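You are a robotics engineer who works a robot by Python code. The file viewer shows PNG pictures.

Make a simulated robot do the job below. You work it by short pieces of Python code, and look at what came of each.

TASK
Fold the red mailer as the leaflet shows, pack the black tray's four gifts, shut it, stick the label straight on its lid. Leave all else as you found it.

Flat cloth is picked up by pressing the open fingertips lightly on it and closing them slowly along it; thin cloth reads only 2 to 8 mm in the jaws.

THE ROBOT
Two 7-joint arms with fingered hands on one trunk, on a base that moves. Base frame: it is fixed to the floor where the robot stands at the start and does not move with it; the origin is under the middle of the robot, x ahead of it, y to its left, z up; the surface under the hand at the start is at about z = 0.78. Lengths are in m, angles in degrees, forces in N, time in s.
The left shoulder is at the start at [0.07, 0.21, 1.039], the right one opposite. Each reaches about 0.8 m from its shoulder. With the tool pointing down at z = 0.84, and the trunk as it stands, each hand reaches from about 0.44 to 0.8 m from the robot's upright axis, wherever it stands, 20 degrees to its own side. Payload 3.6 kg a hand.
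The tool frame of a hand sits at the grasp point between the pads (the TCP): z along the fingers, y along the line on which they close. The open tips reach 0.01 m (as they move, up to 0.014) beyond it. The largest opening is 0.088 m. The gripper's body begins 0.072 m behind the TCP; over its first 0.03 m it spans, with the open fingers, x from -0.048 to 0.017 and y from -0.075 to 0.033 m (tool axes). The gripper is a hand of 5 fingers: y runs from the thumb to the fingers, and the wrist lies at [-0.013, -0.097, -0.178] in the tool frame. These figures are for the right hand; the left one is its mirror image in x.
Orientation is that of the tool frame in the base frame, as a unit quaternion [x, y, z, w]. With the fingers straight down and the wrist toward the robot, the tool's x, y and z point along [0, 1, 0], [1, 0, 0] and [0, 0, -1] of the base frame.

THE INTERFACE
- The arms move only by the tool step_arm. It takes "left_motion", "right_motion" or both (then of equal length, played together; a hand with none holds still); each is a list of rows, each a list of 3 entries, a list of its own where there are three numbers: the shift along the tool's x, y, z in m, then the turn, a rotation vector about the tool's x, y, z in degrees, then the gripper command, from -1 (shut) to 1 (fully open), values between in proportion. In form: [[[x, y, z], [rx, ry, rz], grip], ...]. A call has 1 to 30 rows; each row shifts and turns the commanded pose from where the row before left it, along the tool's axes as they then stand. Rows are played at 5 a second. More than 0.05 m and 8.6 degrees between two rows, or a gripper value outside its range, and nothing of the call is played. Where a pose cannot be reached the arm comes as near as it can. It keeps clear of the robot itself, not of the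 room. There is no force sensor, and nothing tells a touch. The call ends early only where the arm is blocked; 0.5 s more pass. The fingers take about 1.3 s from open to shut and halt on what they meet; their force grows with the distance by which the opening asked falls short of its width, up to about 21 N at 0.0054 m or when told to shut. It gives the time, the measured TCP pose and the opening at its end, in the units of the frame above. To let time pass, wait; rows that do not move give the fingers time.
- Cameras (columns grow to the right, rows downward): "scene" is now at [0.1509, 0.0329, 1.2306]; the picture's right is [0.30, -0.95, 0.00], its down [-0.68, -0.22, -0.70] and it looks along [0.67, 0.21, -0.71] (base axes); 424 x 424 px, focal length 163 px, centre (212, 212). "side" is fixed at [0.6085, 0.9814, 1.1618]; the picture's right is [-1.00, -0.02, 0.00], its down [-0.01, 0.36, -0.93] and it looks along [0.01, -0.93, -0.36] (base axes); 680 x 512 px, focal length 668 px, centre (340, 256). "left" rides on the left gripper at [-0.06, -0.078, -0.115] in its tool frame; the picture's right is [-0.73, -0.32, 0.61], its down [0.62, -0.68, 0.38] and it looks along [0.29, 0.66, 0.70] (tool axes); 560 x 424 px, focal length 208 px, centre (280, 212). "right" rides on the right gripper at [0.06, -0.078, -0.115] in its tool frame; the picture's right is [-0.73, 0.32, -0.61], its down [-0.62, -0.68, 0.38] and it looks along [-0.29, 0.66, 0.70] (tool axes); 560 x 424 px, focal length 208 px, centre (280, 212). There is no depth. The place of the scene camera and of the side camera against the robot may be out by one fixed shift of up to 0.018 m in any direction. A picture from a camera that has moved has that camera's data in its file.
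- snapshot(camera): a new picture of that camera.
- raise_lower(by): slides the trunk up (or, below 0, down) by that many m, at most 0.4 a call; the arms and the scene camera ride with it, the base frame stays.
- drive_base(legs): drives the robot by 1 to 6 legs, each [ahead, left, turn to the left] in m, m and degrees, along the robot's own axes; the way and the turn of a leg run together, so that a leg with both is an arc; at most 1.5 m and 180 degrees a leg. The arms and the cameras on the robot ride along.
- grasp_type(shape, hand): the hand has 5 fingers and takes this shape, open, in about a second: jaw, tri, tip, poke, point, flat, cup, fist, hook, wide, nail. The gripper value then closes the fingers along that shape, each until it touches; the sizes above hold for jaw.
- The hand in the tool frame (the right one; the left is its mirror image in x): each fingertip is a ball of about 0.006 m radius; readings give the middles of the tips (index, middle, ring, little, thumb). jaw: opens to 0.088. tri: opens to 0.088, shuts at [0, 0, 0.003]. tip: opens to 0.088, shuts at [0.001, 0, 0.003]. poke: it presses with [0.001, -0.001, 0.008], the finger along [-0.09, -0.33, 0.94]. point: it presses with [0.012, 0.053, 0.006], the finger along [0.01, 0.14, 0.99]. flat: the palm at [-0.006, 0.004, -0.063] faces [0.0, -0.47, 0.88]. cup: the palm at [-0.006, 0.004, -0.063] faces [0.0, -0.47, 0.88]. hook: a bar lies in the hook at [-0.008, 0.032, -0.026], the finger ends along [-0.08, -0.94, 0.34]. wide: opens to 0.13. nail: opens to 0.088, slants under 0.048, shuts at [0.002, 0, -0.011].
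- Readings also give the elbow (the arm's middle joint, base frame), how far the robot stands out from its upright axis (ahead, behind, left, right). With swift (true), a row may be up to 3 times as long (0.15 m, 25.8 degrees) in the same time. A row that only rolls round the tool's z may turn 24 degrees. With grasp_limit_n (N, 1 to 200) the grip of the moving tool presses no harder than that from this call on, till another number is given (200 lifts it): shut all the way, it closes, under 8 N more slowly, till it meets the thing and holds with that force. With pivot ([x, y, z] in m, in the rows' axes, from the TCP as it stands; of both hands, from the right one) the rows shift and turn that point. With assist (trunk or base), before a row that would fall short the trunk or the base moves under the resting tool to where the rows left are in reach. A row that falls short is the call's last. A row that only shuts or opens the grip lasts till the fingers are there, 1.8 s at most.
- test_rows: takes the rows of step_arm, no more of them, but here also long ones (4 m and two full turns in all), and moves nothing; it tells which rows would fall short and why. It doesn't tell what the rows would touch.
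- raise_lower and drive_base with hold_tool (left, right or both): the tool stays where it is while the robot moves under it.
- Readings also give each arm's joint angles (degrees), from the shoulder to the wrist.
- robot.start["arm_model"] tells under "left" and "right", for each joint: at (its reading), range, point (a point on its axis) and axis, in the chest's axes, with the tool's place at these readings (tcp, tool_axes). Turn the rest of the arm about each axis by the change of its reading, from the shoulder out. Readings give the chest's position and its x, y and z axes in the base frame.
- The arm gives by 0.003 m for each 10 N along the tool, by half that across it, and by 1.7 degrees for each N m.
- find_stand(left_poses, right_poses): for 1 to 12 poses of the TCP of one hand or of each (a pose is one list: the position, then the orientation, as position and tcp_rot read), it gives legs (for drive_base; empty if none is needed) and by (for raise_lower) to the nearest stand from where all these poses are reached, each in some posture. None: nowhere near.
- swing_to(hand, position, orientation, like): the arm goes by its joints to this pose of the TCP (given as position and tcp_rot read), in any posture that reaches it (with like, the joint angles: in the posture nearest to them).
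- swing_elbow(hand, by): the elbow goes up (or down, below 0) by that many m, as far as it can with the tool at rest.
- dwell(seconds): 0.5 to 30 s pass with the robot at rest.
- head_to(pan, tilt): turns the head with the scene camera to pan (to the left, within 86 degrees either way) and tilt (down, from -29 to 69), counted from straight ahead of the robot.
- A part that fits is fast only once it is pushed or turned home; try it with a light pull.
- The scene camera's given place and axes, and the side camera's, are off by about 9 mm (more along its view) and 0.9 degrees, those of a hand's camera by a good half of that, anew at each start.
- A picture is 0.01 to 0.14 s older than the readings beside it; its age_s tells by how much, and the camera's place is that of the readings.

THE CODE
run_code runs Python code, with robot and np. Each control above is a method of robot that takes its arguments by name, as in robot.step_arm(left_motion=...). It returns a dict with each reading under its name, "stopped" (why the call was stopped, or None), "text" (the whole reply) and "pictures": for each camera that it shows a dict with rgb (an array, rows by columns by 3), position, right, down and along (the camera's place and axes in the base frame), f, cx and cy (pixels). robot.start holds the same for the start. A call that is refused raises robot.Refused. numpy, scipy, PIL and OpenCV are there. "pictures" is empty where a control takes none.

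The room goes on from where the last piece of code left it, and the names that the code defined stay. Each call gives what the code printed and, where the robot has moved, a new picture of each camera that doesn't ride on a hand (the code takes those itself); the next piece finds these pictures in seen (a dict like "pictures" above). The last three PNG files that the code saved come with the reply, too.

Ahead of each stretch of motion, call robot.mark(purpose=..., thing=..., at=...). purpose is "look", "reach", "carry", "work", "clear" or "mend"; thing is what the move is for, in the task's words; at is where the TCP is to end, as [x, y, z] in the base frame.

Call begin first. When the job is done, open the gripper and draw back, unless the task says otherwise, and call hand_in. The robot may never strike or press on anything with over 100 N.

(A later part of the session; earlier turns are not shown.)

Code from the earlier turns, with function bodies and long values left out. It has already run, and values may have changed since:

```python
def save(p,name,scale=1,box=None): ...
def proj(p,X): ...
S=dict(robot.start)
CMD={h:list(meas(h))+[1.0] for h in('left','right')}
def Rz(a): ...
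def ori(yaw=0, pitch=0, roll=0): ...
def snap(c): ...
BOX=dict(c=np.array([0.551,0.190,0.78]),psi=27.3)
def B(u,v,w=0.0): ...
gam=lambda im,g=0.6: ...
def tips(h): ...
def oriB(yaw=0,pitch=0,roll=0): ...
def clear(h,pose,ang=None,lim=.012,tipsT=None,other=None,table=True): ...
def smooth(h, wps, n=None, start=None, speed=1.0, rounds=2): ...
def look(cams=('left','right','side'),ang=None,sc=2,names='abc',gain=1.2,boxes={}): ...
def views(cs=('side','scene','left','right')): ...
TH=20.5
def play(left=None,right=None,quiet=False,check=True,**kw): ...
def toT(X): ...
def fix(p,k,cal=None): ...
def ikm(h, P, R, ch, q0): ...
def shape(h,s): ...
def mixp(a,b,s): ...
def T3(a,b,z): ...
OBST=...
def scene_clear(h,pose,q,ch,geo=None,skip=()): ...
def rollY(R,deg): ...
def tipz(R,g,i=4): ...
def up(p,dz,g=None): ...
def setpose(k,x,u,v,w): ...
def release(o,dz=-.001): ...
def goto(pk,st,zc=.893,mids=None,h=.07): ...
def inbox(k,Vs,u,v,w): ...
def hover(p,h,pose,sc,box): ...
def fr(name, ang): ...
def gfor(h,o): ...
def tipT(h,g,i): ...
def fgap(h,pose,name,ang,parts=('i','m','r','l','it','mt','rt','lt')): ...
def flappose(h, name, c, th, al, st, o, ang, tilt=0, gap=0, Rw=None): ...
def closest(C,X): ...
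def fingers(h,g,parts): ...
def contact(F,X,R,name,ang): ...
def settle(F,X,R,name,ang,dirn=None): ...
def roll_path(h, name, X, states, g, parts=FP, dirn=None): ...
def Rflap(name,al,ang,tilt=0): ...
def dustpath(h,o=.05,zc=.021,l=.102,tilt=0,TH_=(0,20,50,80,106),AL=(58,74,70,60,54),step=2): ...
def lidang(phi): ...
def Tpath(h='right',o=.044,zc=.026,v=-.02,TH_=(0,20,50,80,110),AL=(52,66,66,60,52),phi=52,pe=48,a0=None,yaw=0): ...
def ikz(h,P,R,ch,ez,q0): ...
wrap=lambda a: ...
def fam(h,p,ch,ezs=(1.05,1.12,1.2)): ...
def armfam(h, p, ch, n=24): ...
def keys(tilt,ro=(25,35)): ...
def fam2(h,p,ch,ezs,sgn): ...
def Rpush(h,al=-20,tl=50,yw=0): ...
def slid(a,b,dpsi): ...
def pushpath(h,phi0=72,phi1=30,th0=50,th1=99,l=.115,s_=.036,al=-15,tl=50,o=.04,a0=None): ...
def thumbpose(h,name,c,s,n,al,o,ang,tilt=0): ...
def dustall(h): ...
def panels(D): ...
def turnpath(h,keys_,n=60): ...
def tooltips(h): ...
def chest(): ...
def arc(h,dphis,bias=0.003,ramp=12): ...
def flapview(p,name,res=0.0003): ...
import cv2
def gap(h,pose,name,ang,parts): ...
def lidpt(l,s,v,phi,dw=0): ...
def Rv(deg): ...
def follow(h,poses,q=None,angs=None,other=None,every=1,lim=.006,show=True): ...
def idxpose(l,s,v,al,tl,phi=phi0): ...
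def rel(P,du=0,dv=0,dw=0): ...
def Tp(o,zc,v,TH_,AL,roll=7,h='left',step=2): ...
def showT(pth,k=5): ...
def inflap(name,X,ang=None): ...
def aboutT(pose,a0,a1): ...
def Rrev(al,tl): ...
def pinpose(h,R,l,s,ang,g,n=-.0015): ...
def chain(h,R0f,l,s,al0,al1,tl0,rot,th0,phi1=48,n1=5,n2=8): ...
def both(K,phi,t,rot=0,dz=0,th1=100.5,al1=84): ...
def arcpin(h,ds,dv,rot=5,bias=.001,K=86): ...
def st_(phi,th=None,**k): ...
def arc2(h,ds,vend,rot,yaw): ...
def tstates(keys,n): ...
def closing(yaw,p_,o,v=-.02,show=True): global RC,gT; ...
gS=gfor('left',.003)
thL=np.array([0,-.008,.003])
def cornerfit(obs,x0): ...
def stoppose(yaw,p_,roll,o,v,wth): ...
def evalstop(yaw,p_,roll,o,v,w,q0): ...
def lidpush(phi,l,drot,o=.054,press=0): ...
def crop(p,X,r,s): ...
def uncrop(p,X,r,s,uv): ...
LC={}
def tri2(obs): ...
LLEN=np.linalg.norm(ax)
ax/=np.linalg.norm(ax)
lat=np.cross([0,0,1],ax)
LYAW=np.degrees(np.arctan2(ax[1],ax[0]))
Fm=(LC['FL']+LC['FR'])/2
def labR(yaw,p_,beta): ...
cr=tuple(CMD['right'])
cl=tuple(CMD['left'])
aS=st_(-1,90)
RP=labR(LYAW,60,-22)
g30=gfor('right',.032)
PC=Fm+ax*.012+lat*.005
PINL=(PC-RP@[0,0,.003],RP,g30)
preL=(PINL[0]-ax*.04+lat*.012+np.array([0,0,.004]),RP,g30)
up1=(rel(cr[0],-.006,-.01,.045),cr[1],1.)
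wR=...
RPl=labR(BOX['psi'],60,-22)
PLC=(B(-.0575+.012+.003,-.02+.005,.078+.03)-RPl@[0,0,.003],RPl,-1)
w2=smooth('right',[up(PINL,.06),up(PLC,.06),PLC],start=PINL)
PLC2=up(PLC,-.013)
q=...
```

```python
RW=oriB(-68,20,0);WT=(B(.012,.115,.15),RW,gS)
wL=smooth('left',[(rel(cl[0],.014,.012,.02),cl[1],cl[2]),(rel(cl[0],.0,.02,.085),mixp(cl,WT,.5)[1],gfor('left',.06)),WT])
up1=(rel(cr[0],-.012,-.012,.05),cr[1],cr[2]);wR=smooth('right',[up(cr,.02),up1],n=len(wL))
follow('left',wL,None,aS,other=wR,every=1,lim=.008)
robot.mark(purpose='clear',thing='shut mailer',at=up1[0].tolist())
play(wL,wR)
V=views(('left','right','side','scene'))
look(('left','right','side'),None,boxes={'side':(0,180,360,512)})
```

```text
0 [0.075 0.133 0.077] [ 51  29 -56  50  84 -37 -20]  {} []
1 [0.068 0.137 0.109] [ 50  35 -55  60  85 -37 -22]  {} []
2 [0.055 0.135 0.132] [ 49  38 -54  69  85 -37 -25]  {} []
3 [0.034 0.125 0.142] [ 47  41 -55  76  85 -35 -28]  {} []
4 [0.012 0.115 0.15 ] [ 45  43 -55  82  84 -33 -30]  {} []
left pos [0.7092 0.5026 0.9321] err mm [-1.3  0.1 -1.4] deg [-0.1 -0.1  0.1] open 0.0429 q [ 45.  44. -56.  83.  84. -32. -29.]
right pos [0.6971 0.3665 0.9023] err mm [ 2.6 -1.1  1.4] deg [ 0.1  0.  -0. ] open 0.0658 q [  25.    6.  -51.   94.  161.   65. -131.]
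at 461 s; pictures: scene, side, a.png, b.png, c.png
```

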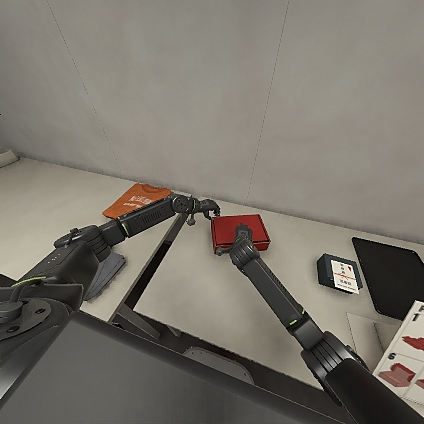

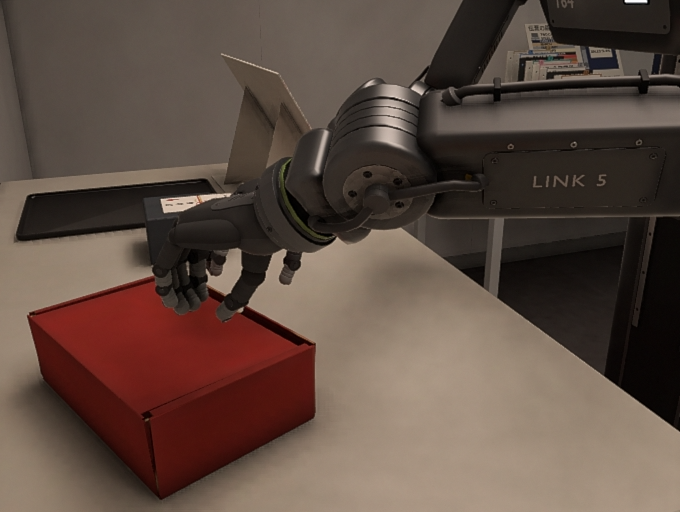

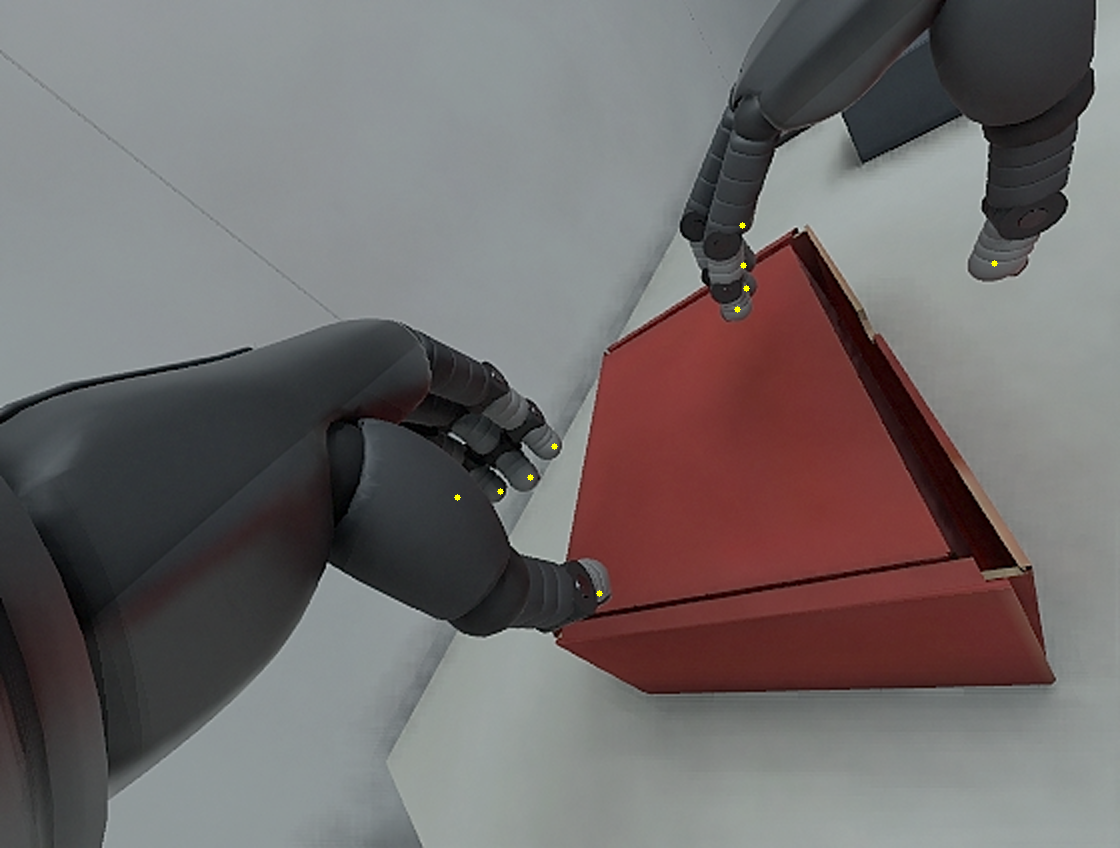

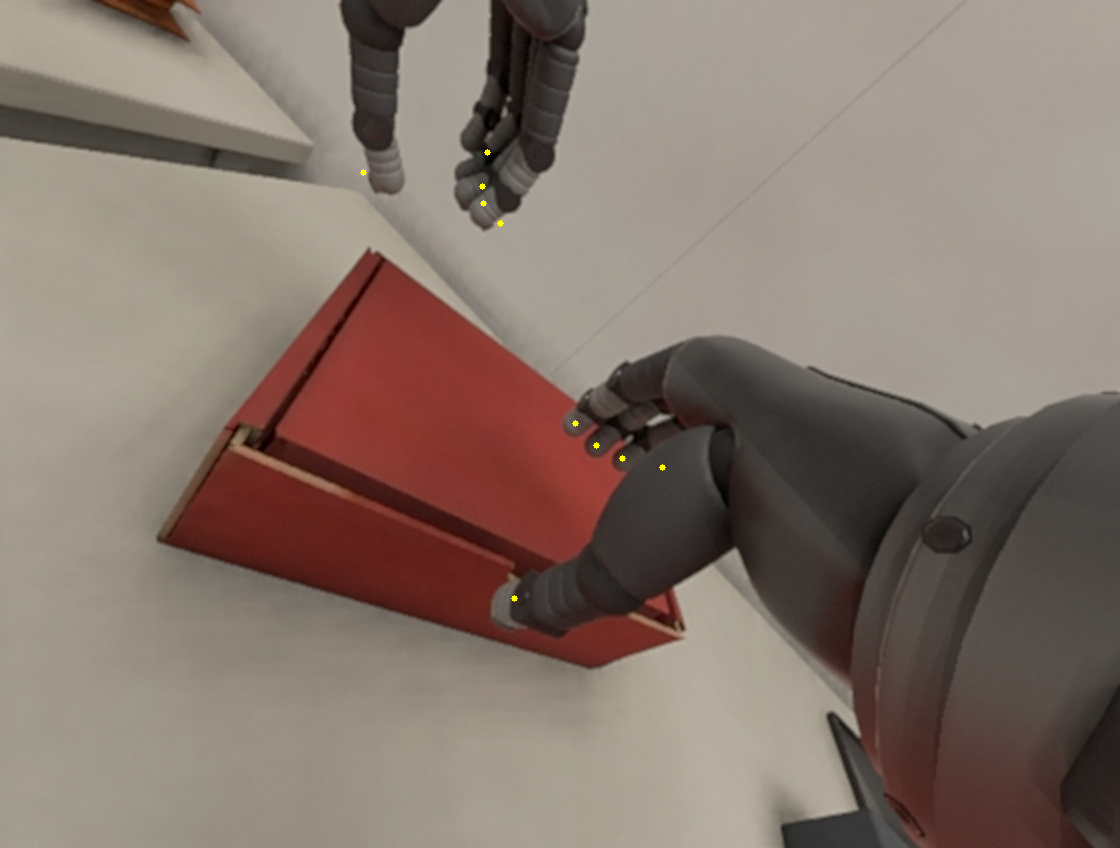

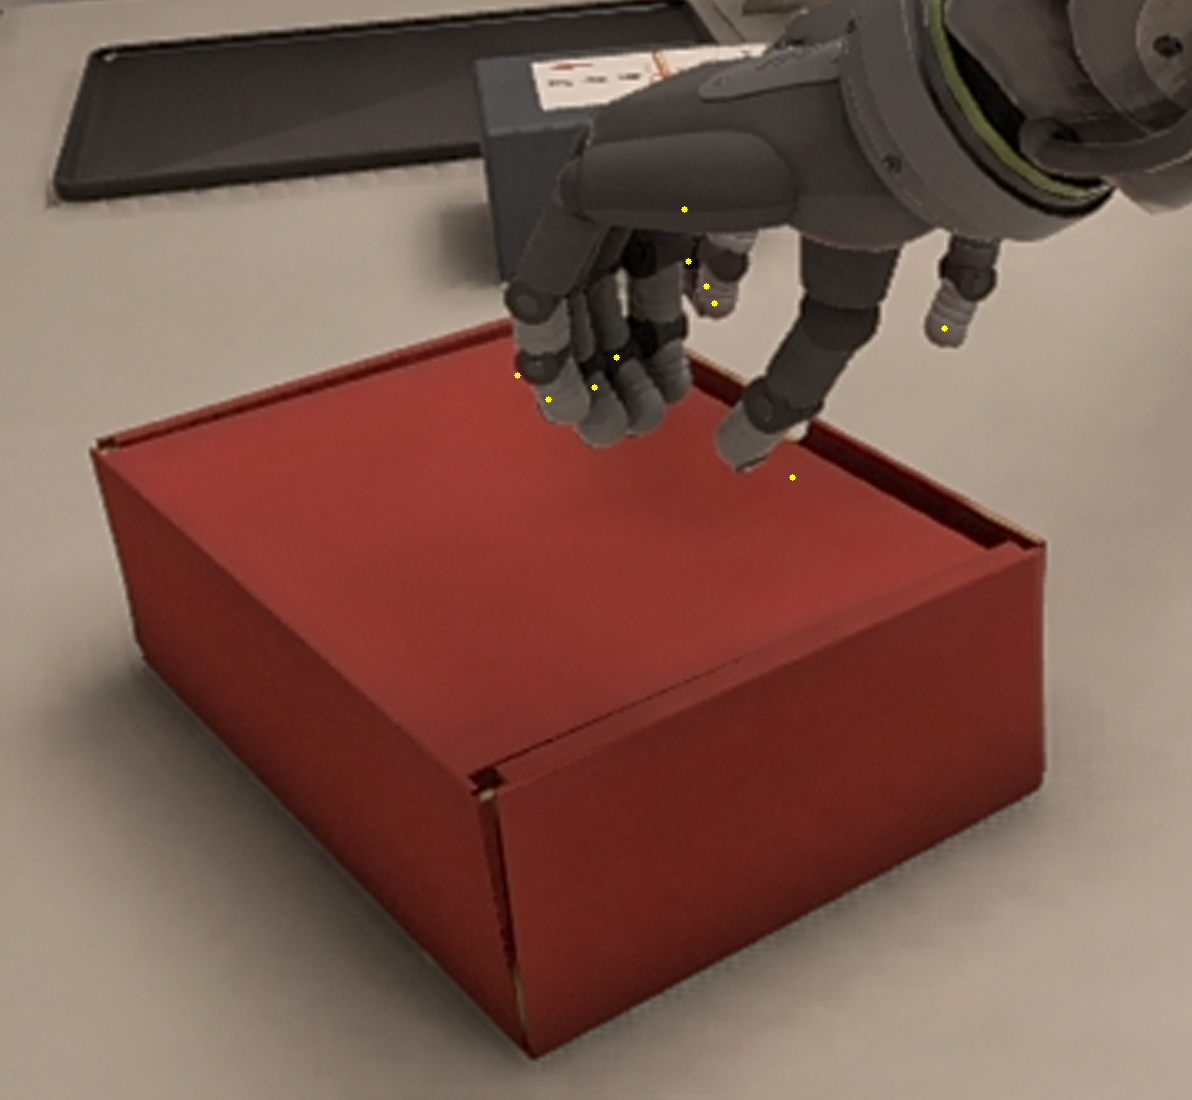

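```python
VL=V
robot.mark(purpose='reach',thing='label',at=preL[0].tolist())
shape('right','tri')
up1=tuple(CMD['right'])
wR=smooth('right',[(T3(.30,-.52,.935),mixp(up1,preL,.5)[1],.4),(preL[0]+lat*.035+np.array([0,0,.02]),RP,g30),preL])
follow('right',wR,None,aS,other=tuple(CMD['left']),every=3,lim=.012)
play(None,wR)
print(tooltips('right').round(4),np.round(S['right_elbow'],3),toT(np.array(S['right_elbow'])))
look(('right','side','scene'),None,boxes={'side':(120,100,420,300),'scene':(270,210,424,364)})
```

```text
None [[0.0065, 0.0473, 0.0034], [-0.0074, 0.0489, 0.0038], [-0.0208, -0.0055, -0.044], [-0.0294, -0.0082, -0.0482], [0.0009, -0.0498, 0.0004]] 0.0869
0 [-0.114 -0.003  0.123] [  10   -2  -35  100  152   58 -148]  {} []
3 [-0.182 -0.095  0.14 ] [   0   13  -31  115  143   53 -139]  {} []
6 [-0.251 -0.186  0.135] [ -16   19  -18  117  120   38 -118]  {} []
9 [-0.316 -0.273  0.097] [-20  29 -17 102  82  48 -70]  {'block': [0.029, 0.125]} []
10 [-0.331 -0.303  0.078] [-20  32 -17  96  79  50 -61]  {'leaf': [0.049, 0.047], 'block': [0.018, 0.121], 'table': [0.038, 0.035]} []
right pos [ 0.748  -0.0402  0.8613] err mm [ 1.4 -2.9 -0.6] deg [0.2 0.2 0.4] open 0.0313 q [-13.  45. -34.  96.  92.  63. -62.]
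[[ 0.0072  0.0201  0.0032]
 [-0.0071  0.0211  0.0028]
 [-0.0212 -0.0057 -0.0479]
 [-0.0301 -0.007  -0.0524]
 [ 0.0003 -0.0216  0.0023]] [ 0.391 -0.24   1.028] [-0.145 -0.768]
at 464 s; pictures: scene, side, a.png, b.png, c.png
```

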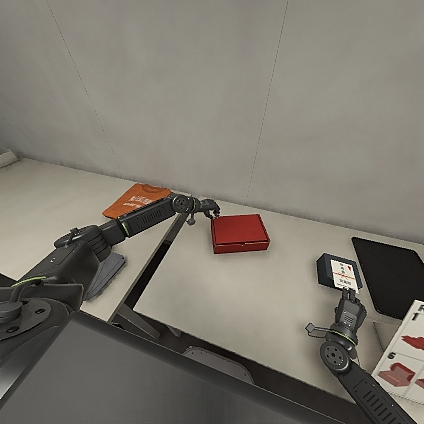

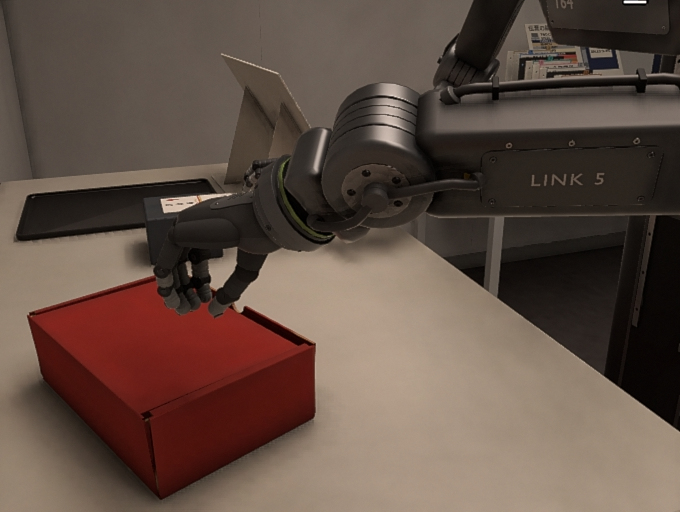

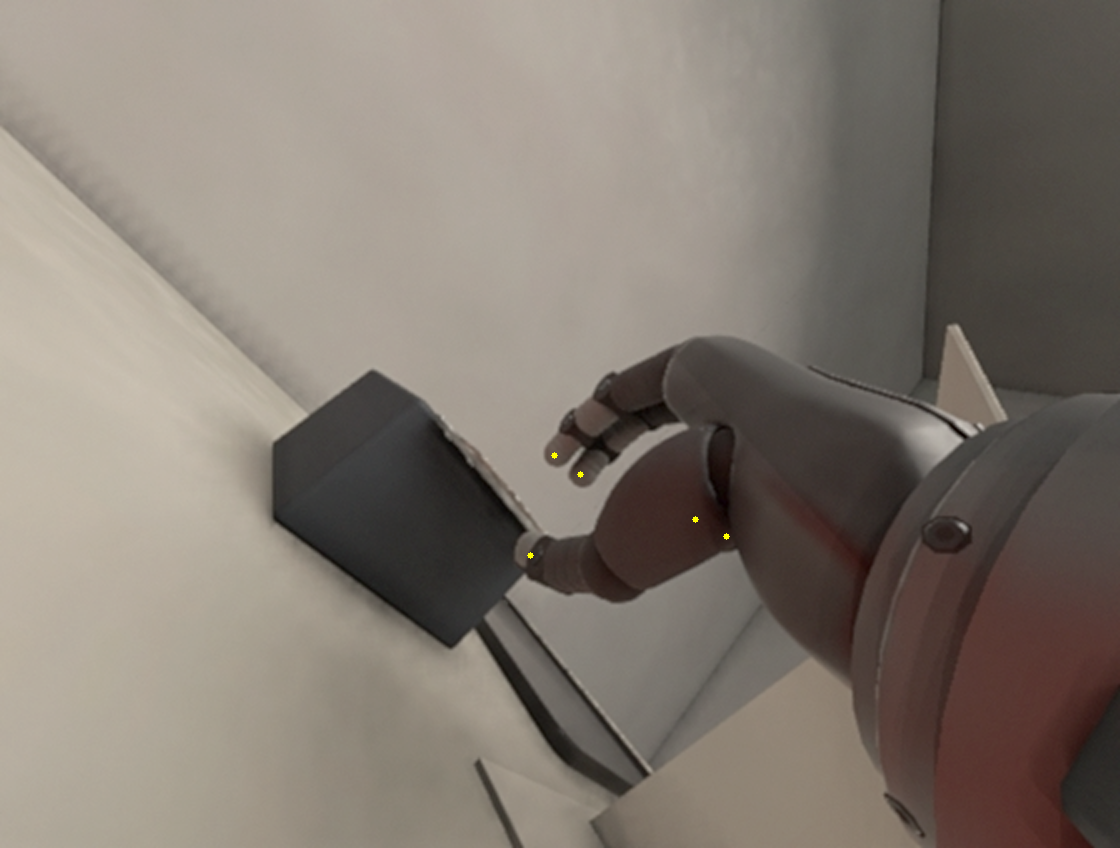

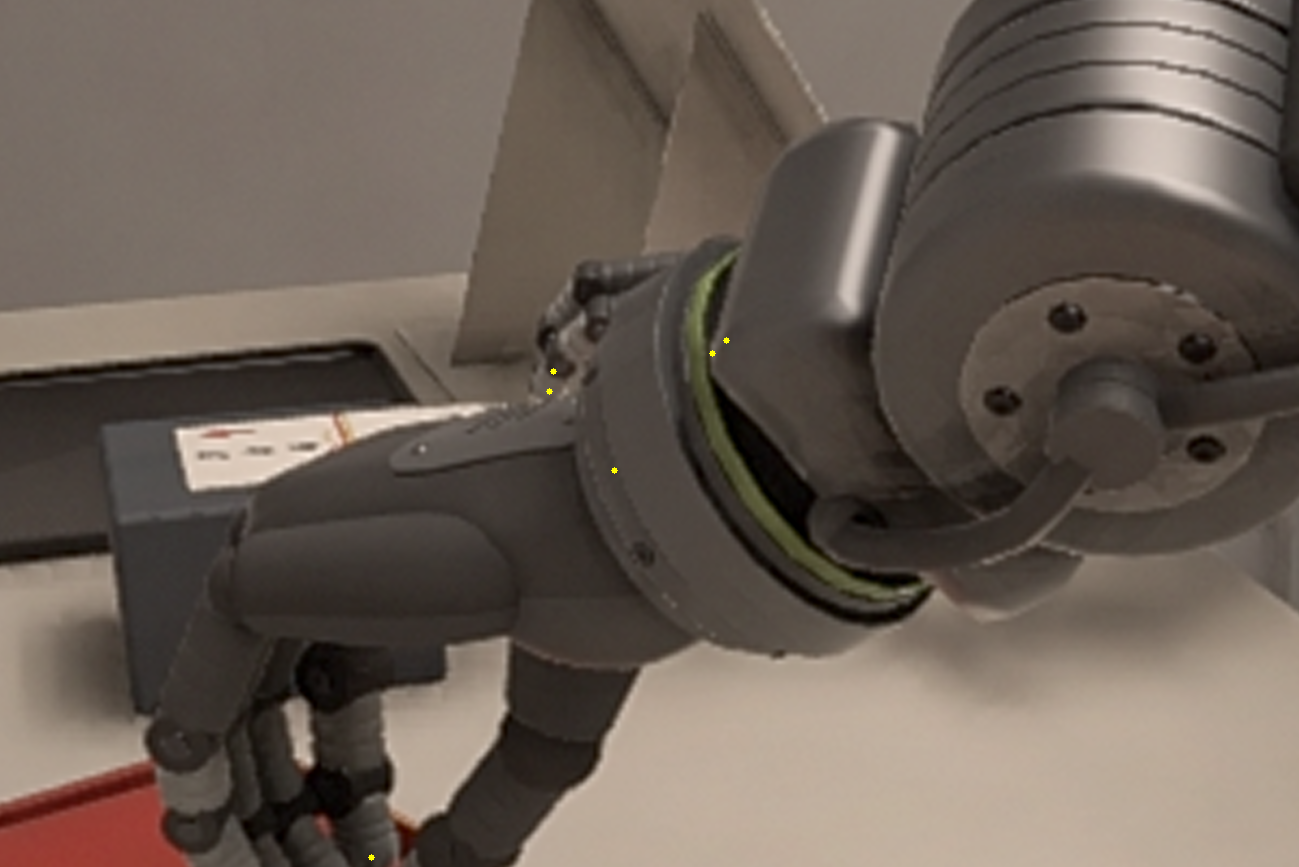

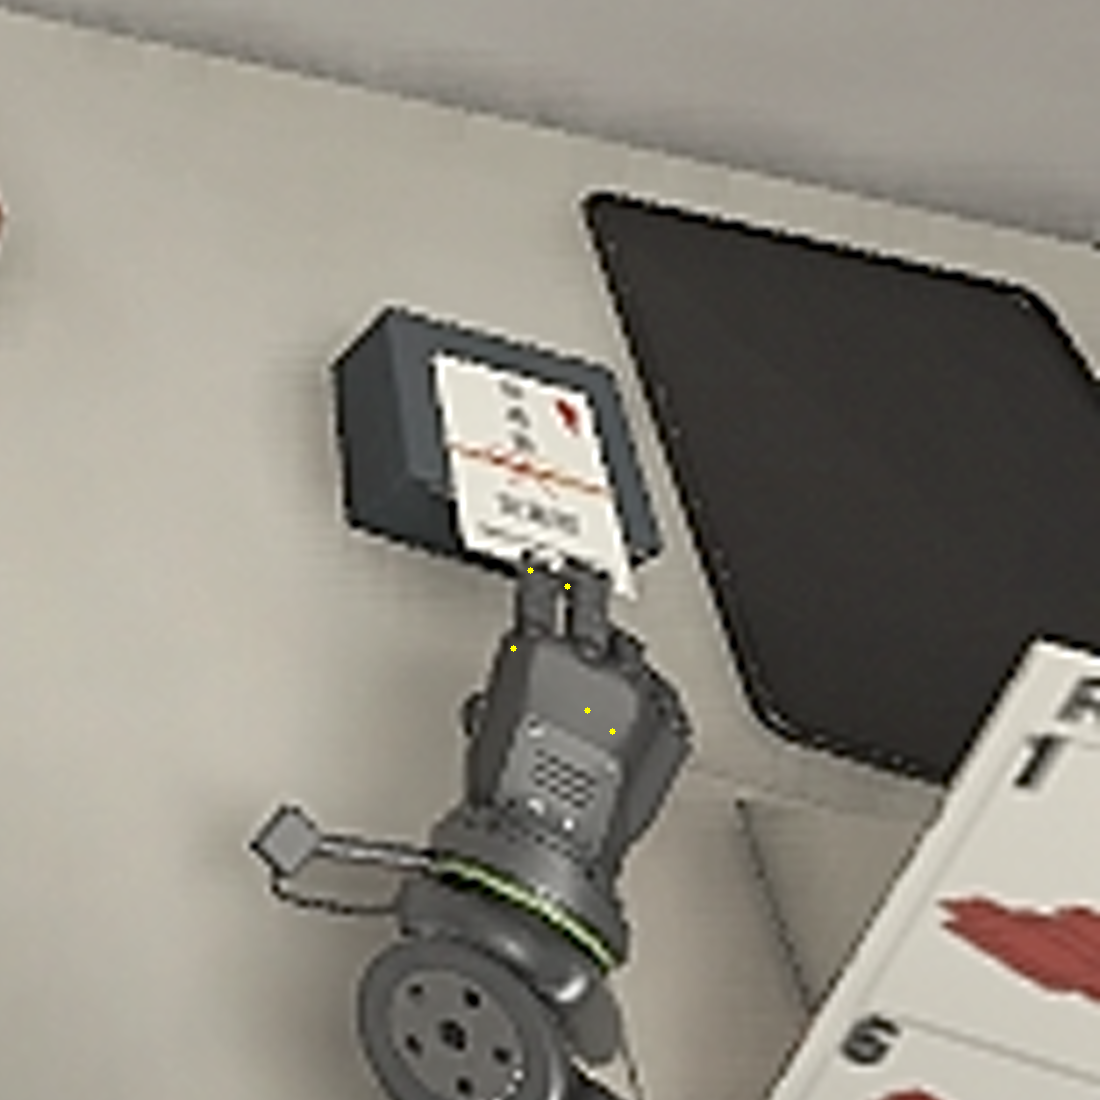

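```python
pr=fix(snap('right'),'right');b=(190,180,300,300);k=9
im=cv2.resize(gam(pr['rgb'],.7)[b[1]:b[3],b[0]:b[2]],None,fx=k,fy=k,interpolation=cv2.INTER_CUBIC)
for n_,X in LC.items():
    u,v=(proj(pr,X)-b[:2])*k;cv2.circle(im,(int(u),int(v)),4,(0,255,255),1);cv2.putText(im,n_,(int(u)+8,int(v)),0,.5,(0,255,255),1)
save(im,'a.png');print(np.array(pr['position']).round(4))
q=np.array(S['right_joint angles'],float);print(scene_clear('right',tuple(CMD['right']),q,chest()))
for p in(PINL,up(PINL,.05)):
    r=ikz('right',p[0],p[1],chest(),S['right_elbow'][2]+(p[0][2]-PINL[0][2])*.3,q);print(np.round(r[0]),scene_clear('right',p,r[0],chest()))
```

```text
[0.6024 0.0191 0.8366]
{'leaf': (np.float64(0.048503826622517926), np.float64(0.04202725416729597)), 'block': (np.float64(0.01799587481620468), np.float64(0.12226528844116312)), 'table': (np.float64(0.038069383238731894), np.float64(0.03486472955378876))}
[ -2.  46. -42.  89.  97.  64. -60.] {'leaf': (np.float64(0.050521086259380274), np.float64(0.04156142857473856)), 'block': (np.float64(-0.004945446902212401), np.float64(0.08094052547244264)), 'table': (np.float64(0.03406938323873189), np.float64(0.03080598777605563))}
[ -7.  50. -34. 101. 102.  61. -69.] {'leaf': (np.float64(0.048176200089209205), np.float64(0.034460335748035295)), 'block': (np.float64(0.022285638594430897), np.float64(0.093376268069516)), 'table': (np.float64(0.08406938323873193), np.float64(0.08080260803416421))}
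at 464 s; pictures: a.png
```

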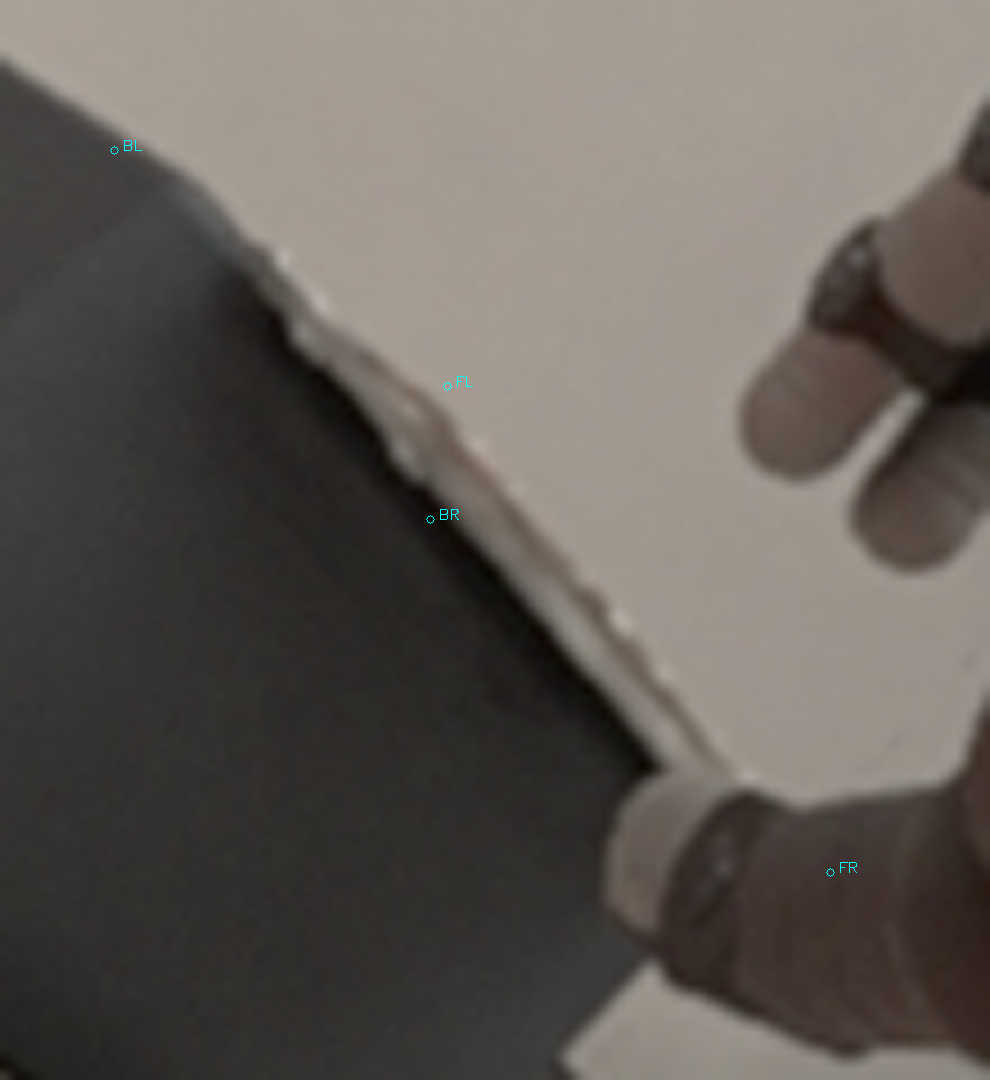

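```python
PINL=(PC-RP@[0,0,.003]-np.array([0,0,.001]),RP,g30);c=tuple(CMD['right'])
rows=[(PINL[0]-ax*.016+lat*.002,RP,g30),(PINL[0]-ax*.003,RP,gfor('right',.026)),(PINL[0],RP,gfor('right',.014)),(PINL[0],RP,-1.)]
robot.mark(purpose='reach',thing='label',at=PINL[0].tolist())
play(None,rows,grasp_limit_n=10)
print(tooltips('right').round(4)[[0,1,4]],[(round(float((t-Fm)@ax),4),round(float((t-Fm)@lat),4),round(float(t[2]),4)) for t in np.array(tips('right'))[[0,1,4]]])
look(('right','left','scene'),None,boxes={'scene':(290,230,400,340),'right':(160,140,360,340)})
```

```text
right pos [ 0.7904 -0.0362  0.8597] err mm [ 2.1 -0.4  2.8] deg [ 0.2 -0.1  0.1] open 0.0 q [ -6.  42. -34.  89.  92.  59. -60.]
[[ 0.0084  0.0065  0.0037]
 [-0.0073  0.0043  0.0036]
 [-0.0007 -0.0048  0.0022]] [(0.0204, 0.0115, 0.8621), (0.0141, -0.003, 0.8631), (0.0106, 0.0037, 0.8546)]
at 467 s; pictures: scene, side, a.png, b.png, c.png
```

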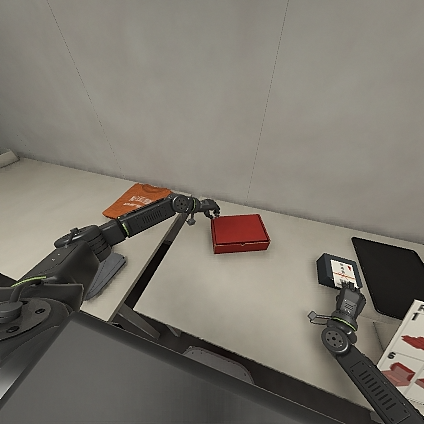

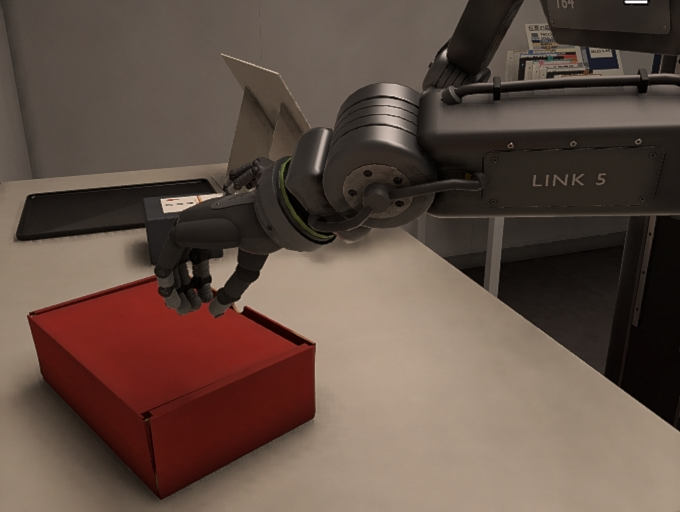

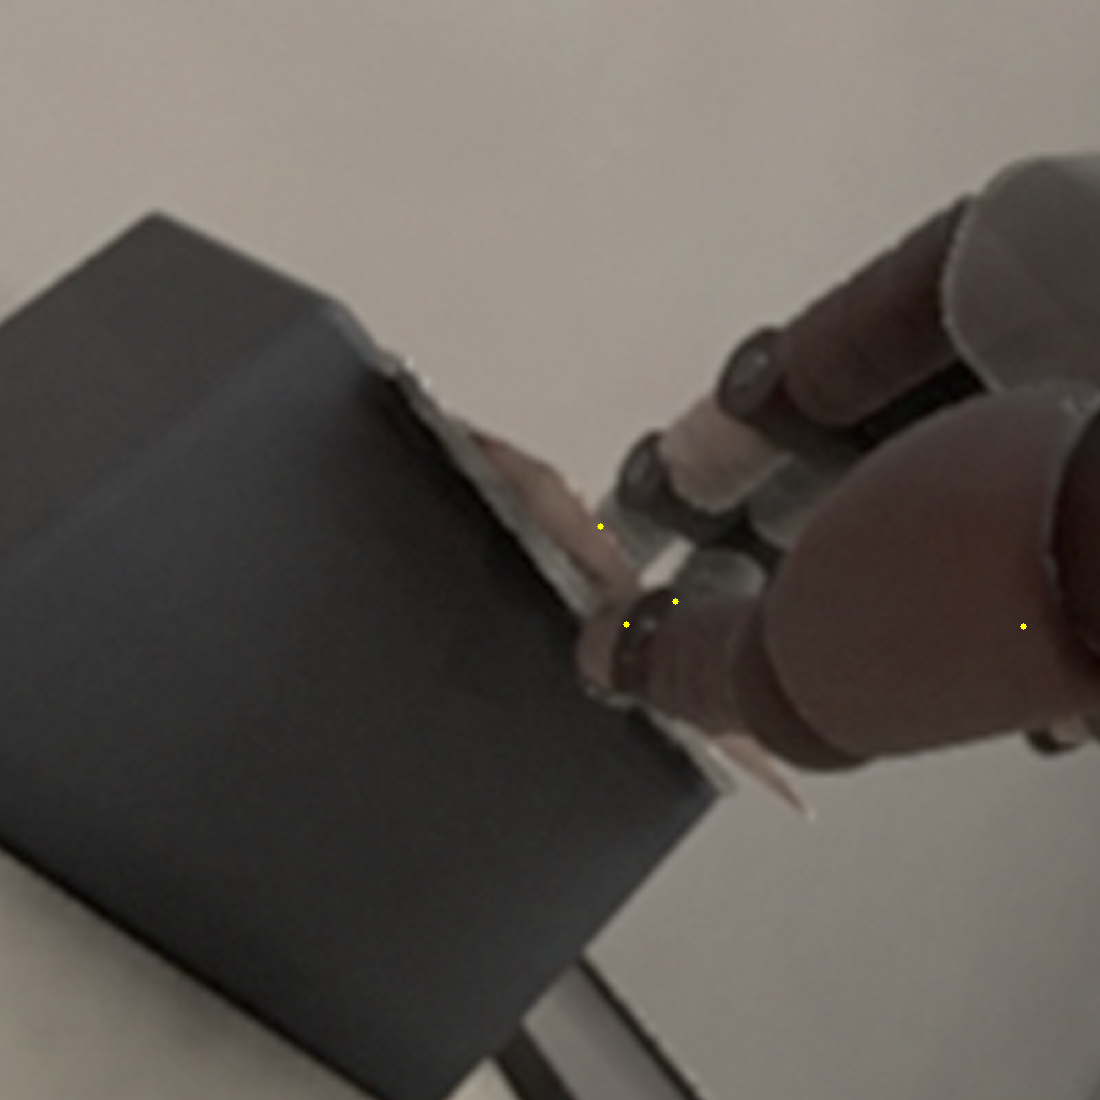

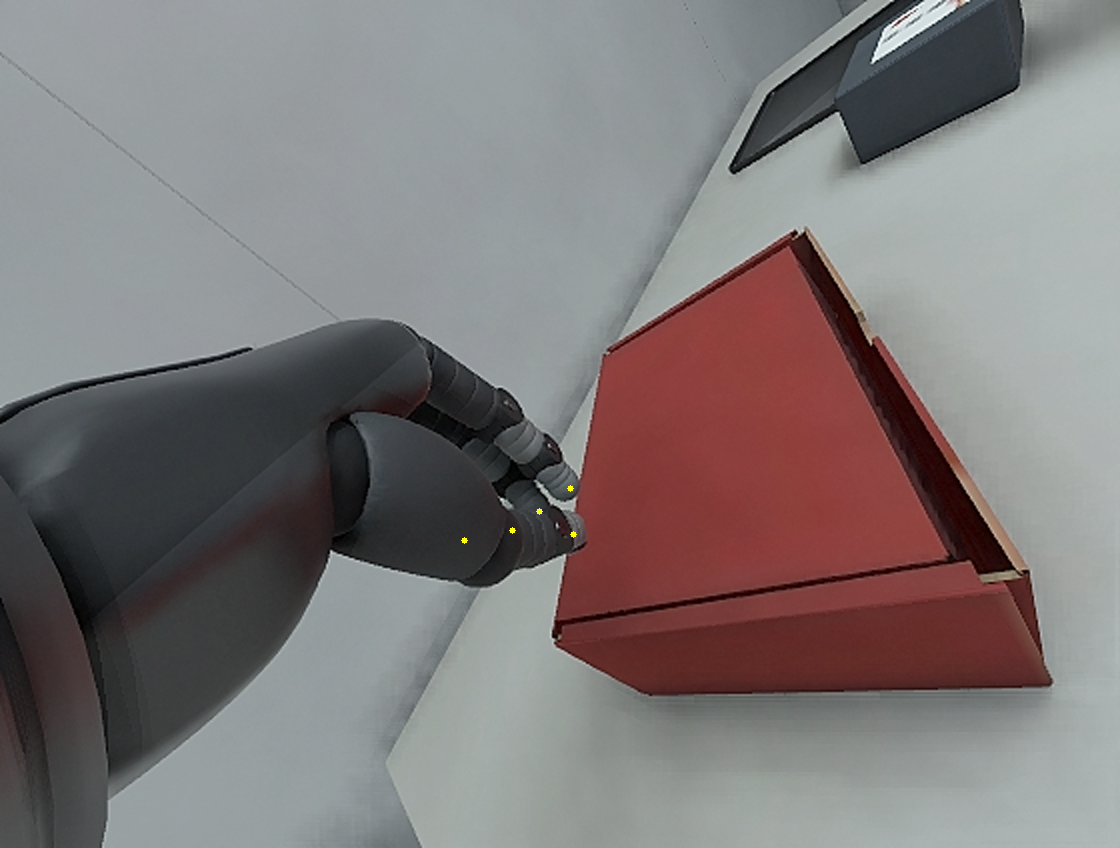

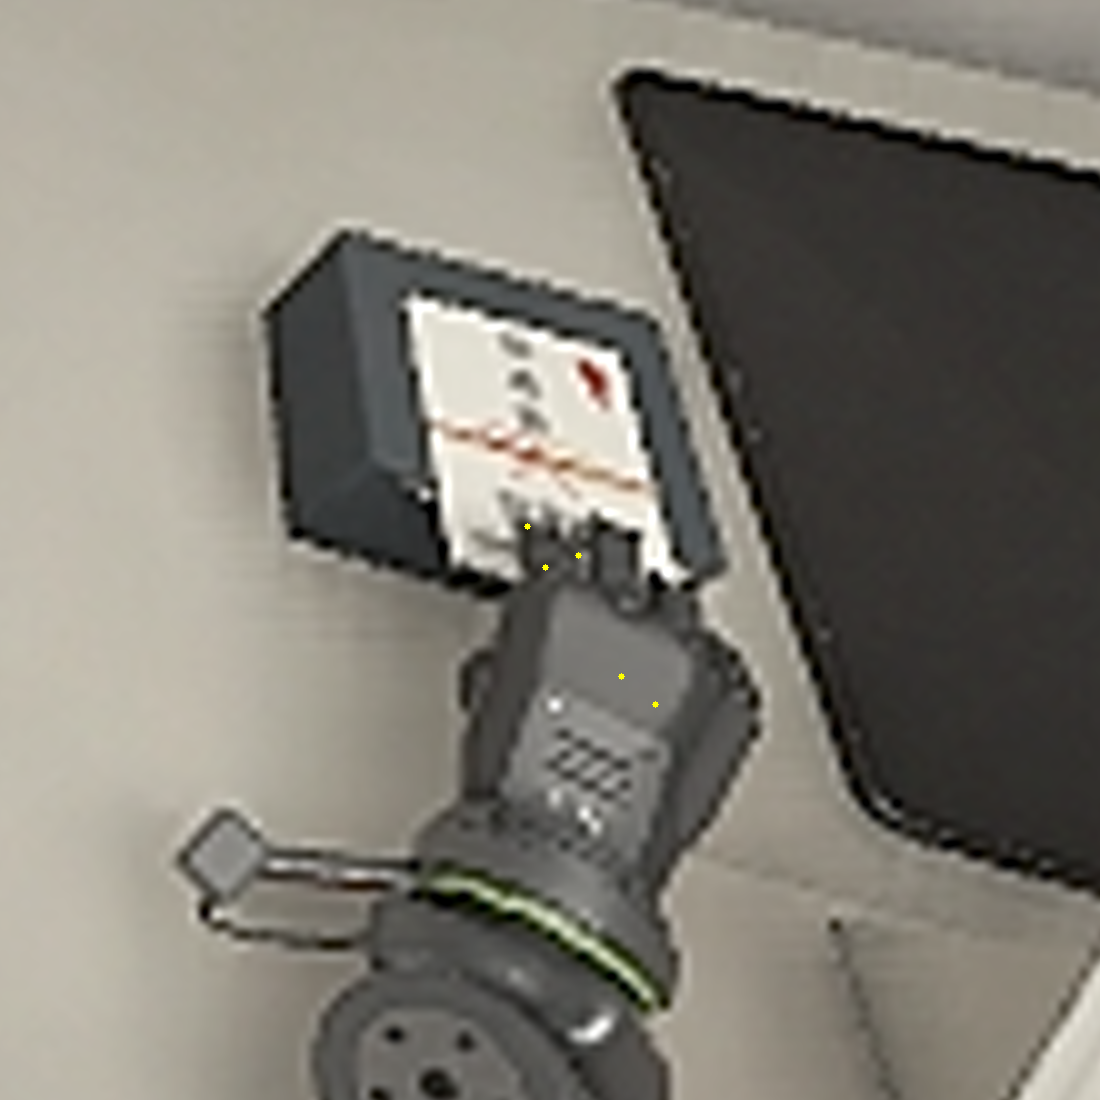

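```python
c=tuple(CMD['right'])
rows=[(c[0]+ax*d+np.array([0,0,z]),RP,-1.) for d,z in((.001,.008),(.002,.016),(.003,.024),(.004,.032))]
robot.mark(purpose='carry',thing='label',at=rows[-1][0].tolist())
play(None,rows)
print(tooltips('right').round(4)[[0,1,4]])
look(('right','side','scene'),None,boxes={'scene':(290,230,400,340),'right':(140,120,380,360),'side':(130,130,290,250)})
```

```text
right pos [ 0.7929 -0.0355  0.889 ] err mm [ 0.8 -0.9  0.1] deg [ 0.1  0.2 -0. ] open 0.0 q [ -7.  46. -32.  96.  98.  58. -66.]
[[ 0.007   0.0027  0.0043]
 [-0.0073  0.0043  0.0036]
 [-0.0007 -0.0048  0.0022]]
at 469 s; pictures: scene, side, a.png, b.png, c.png
```

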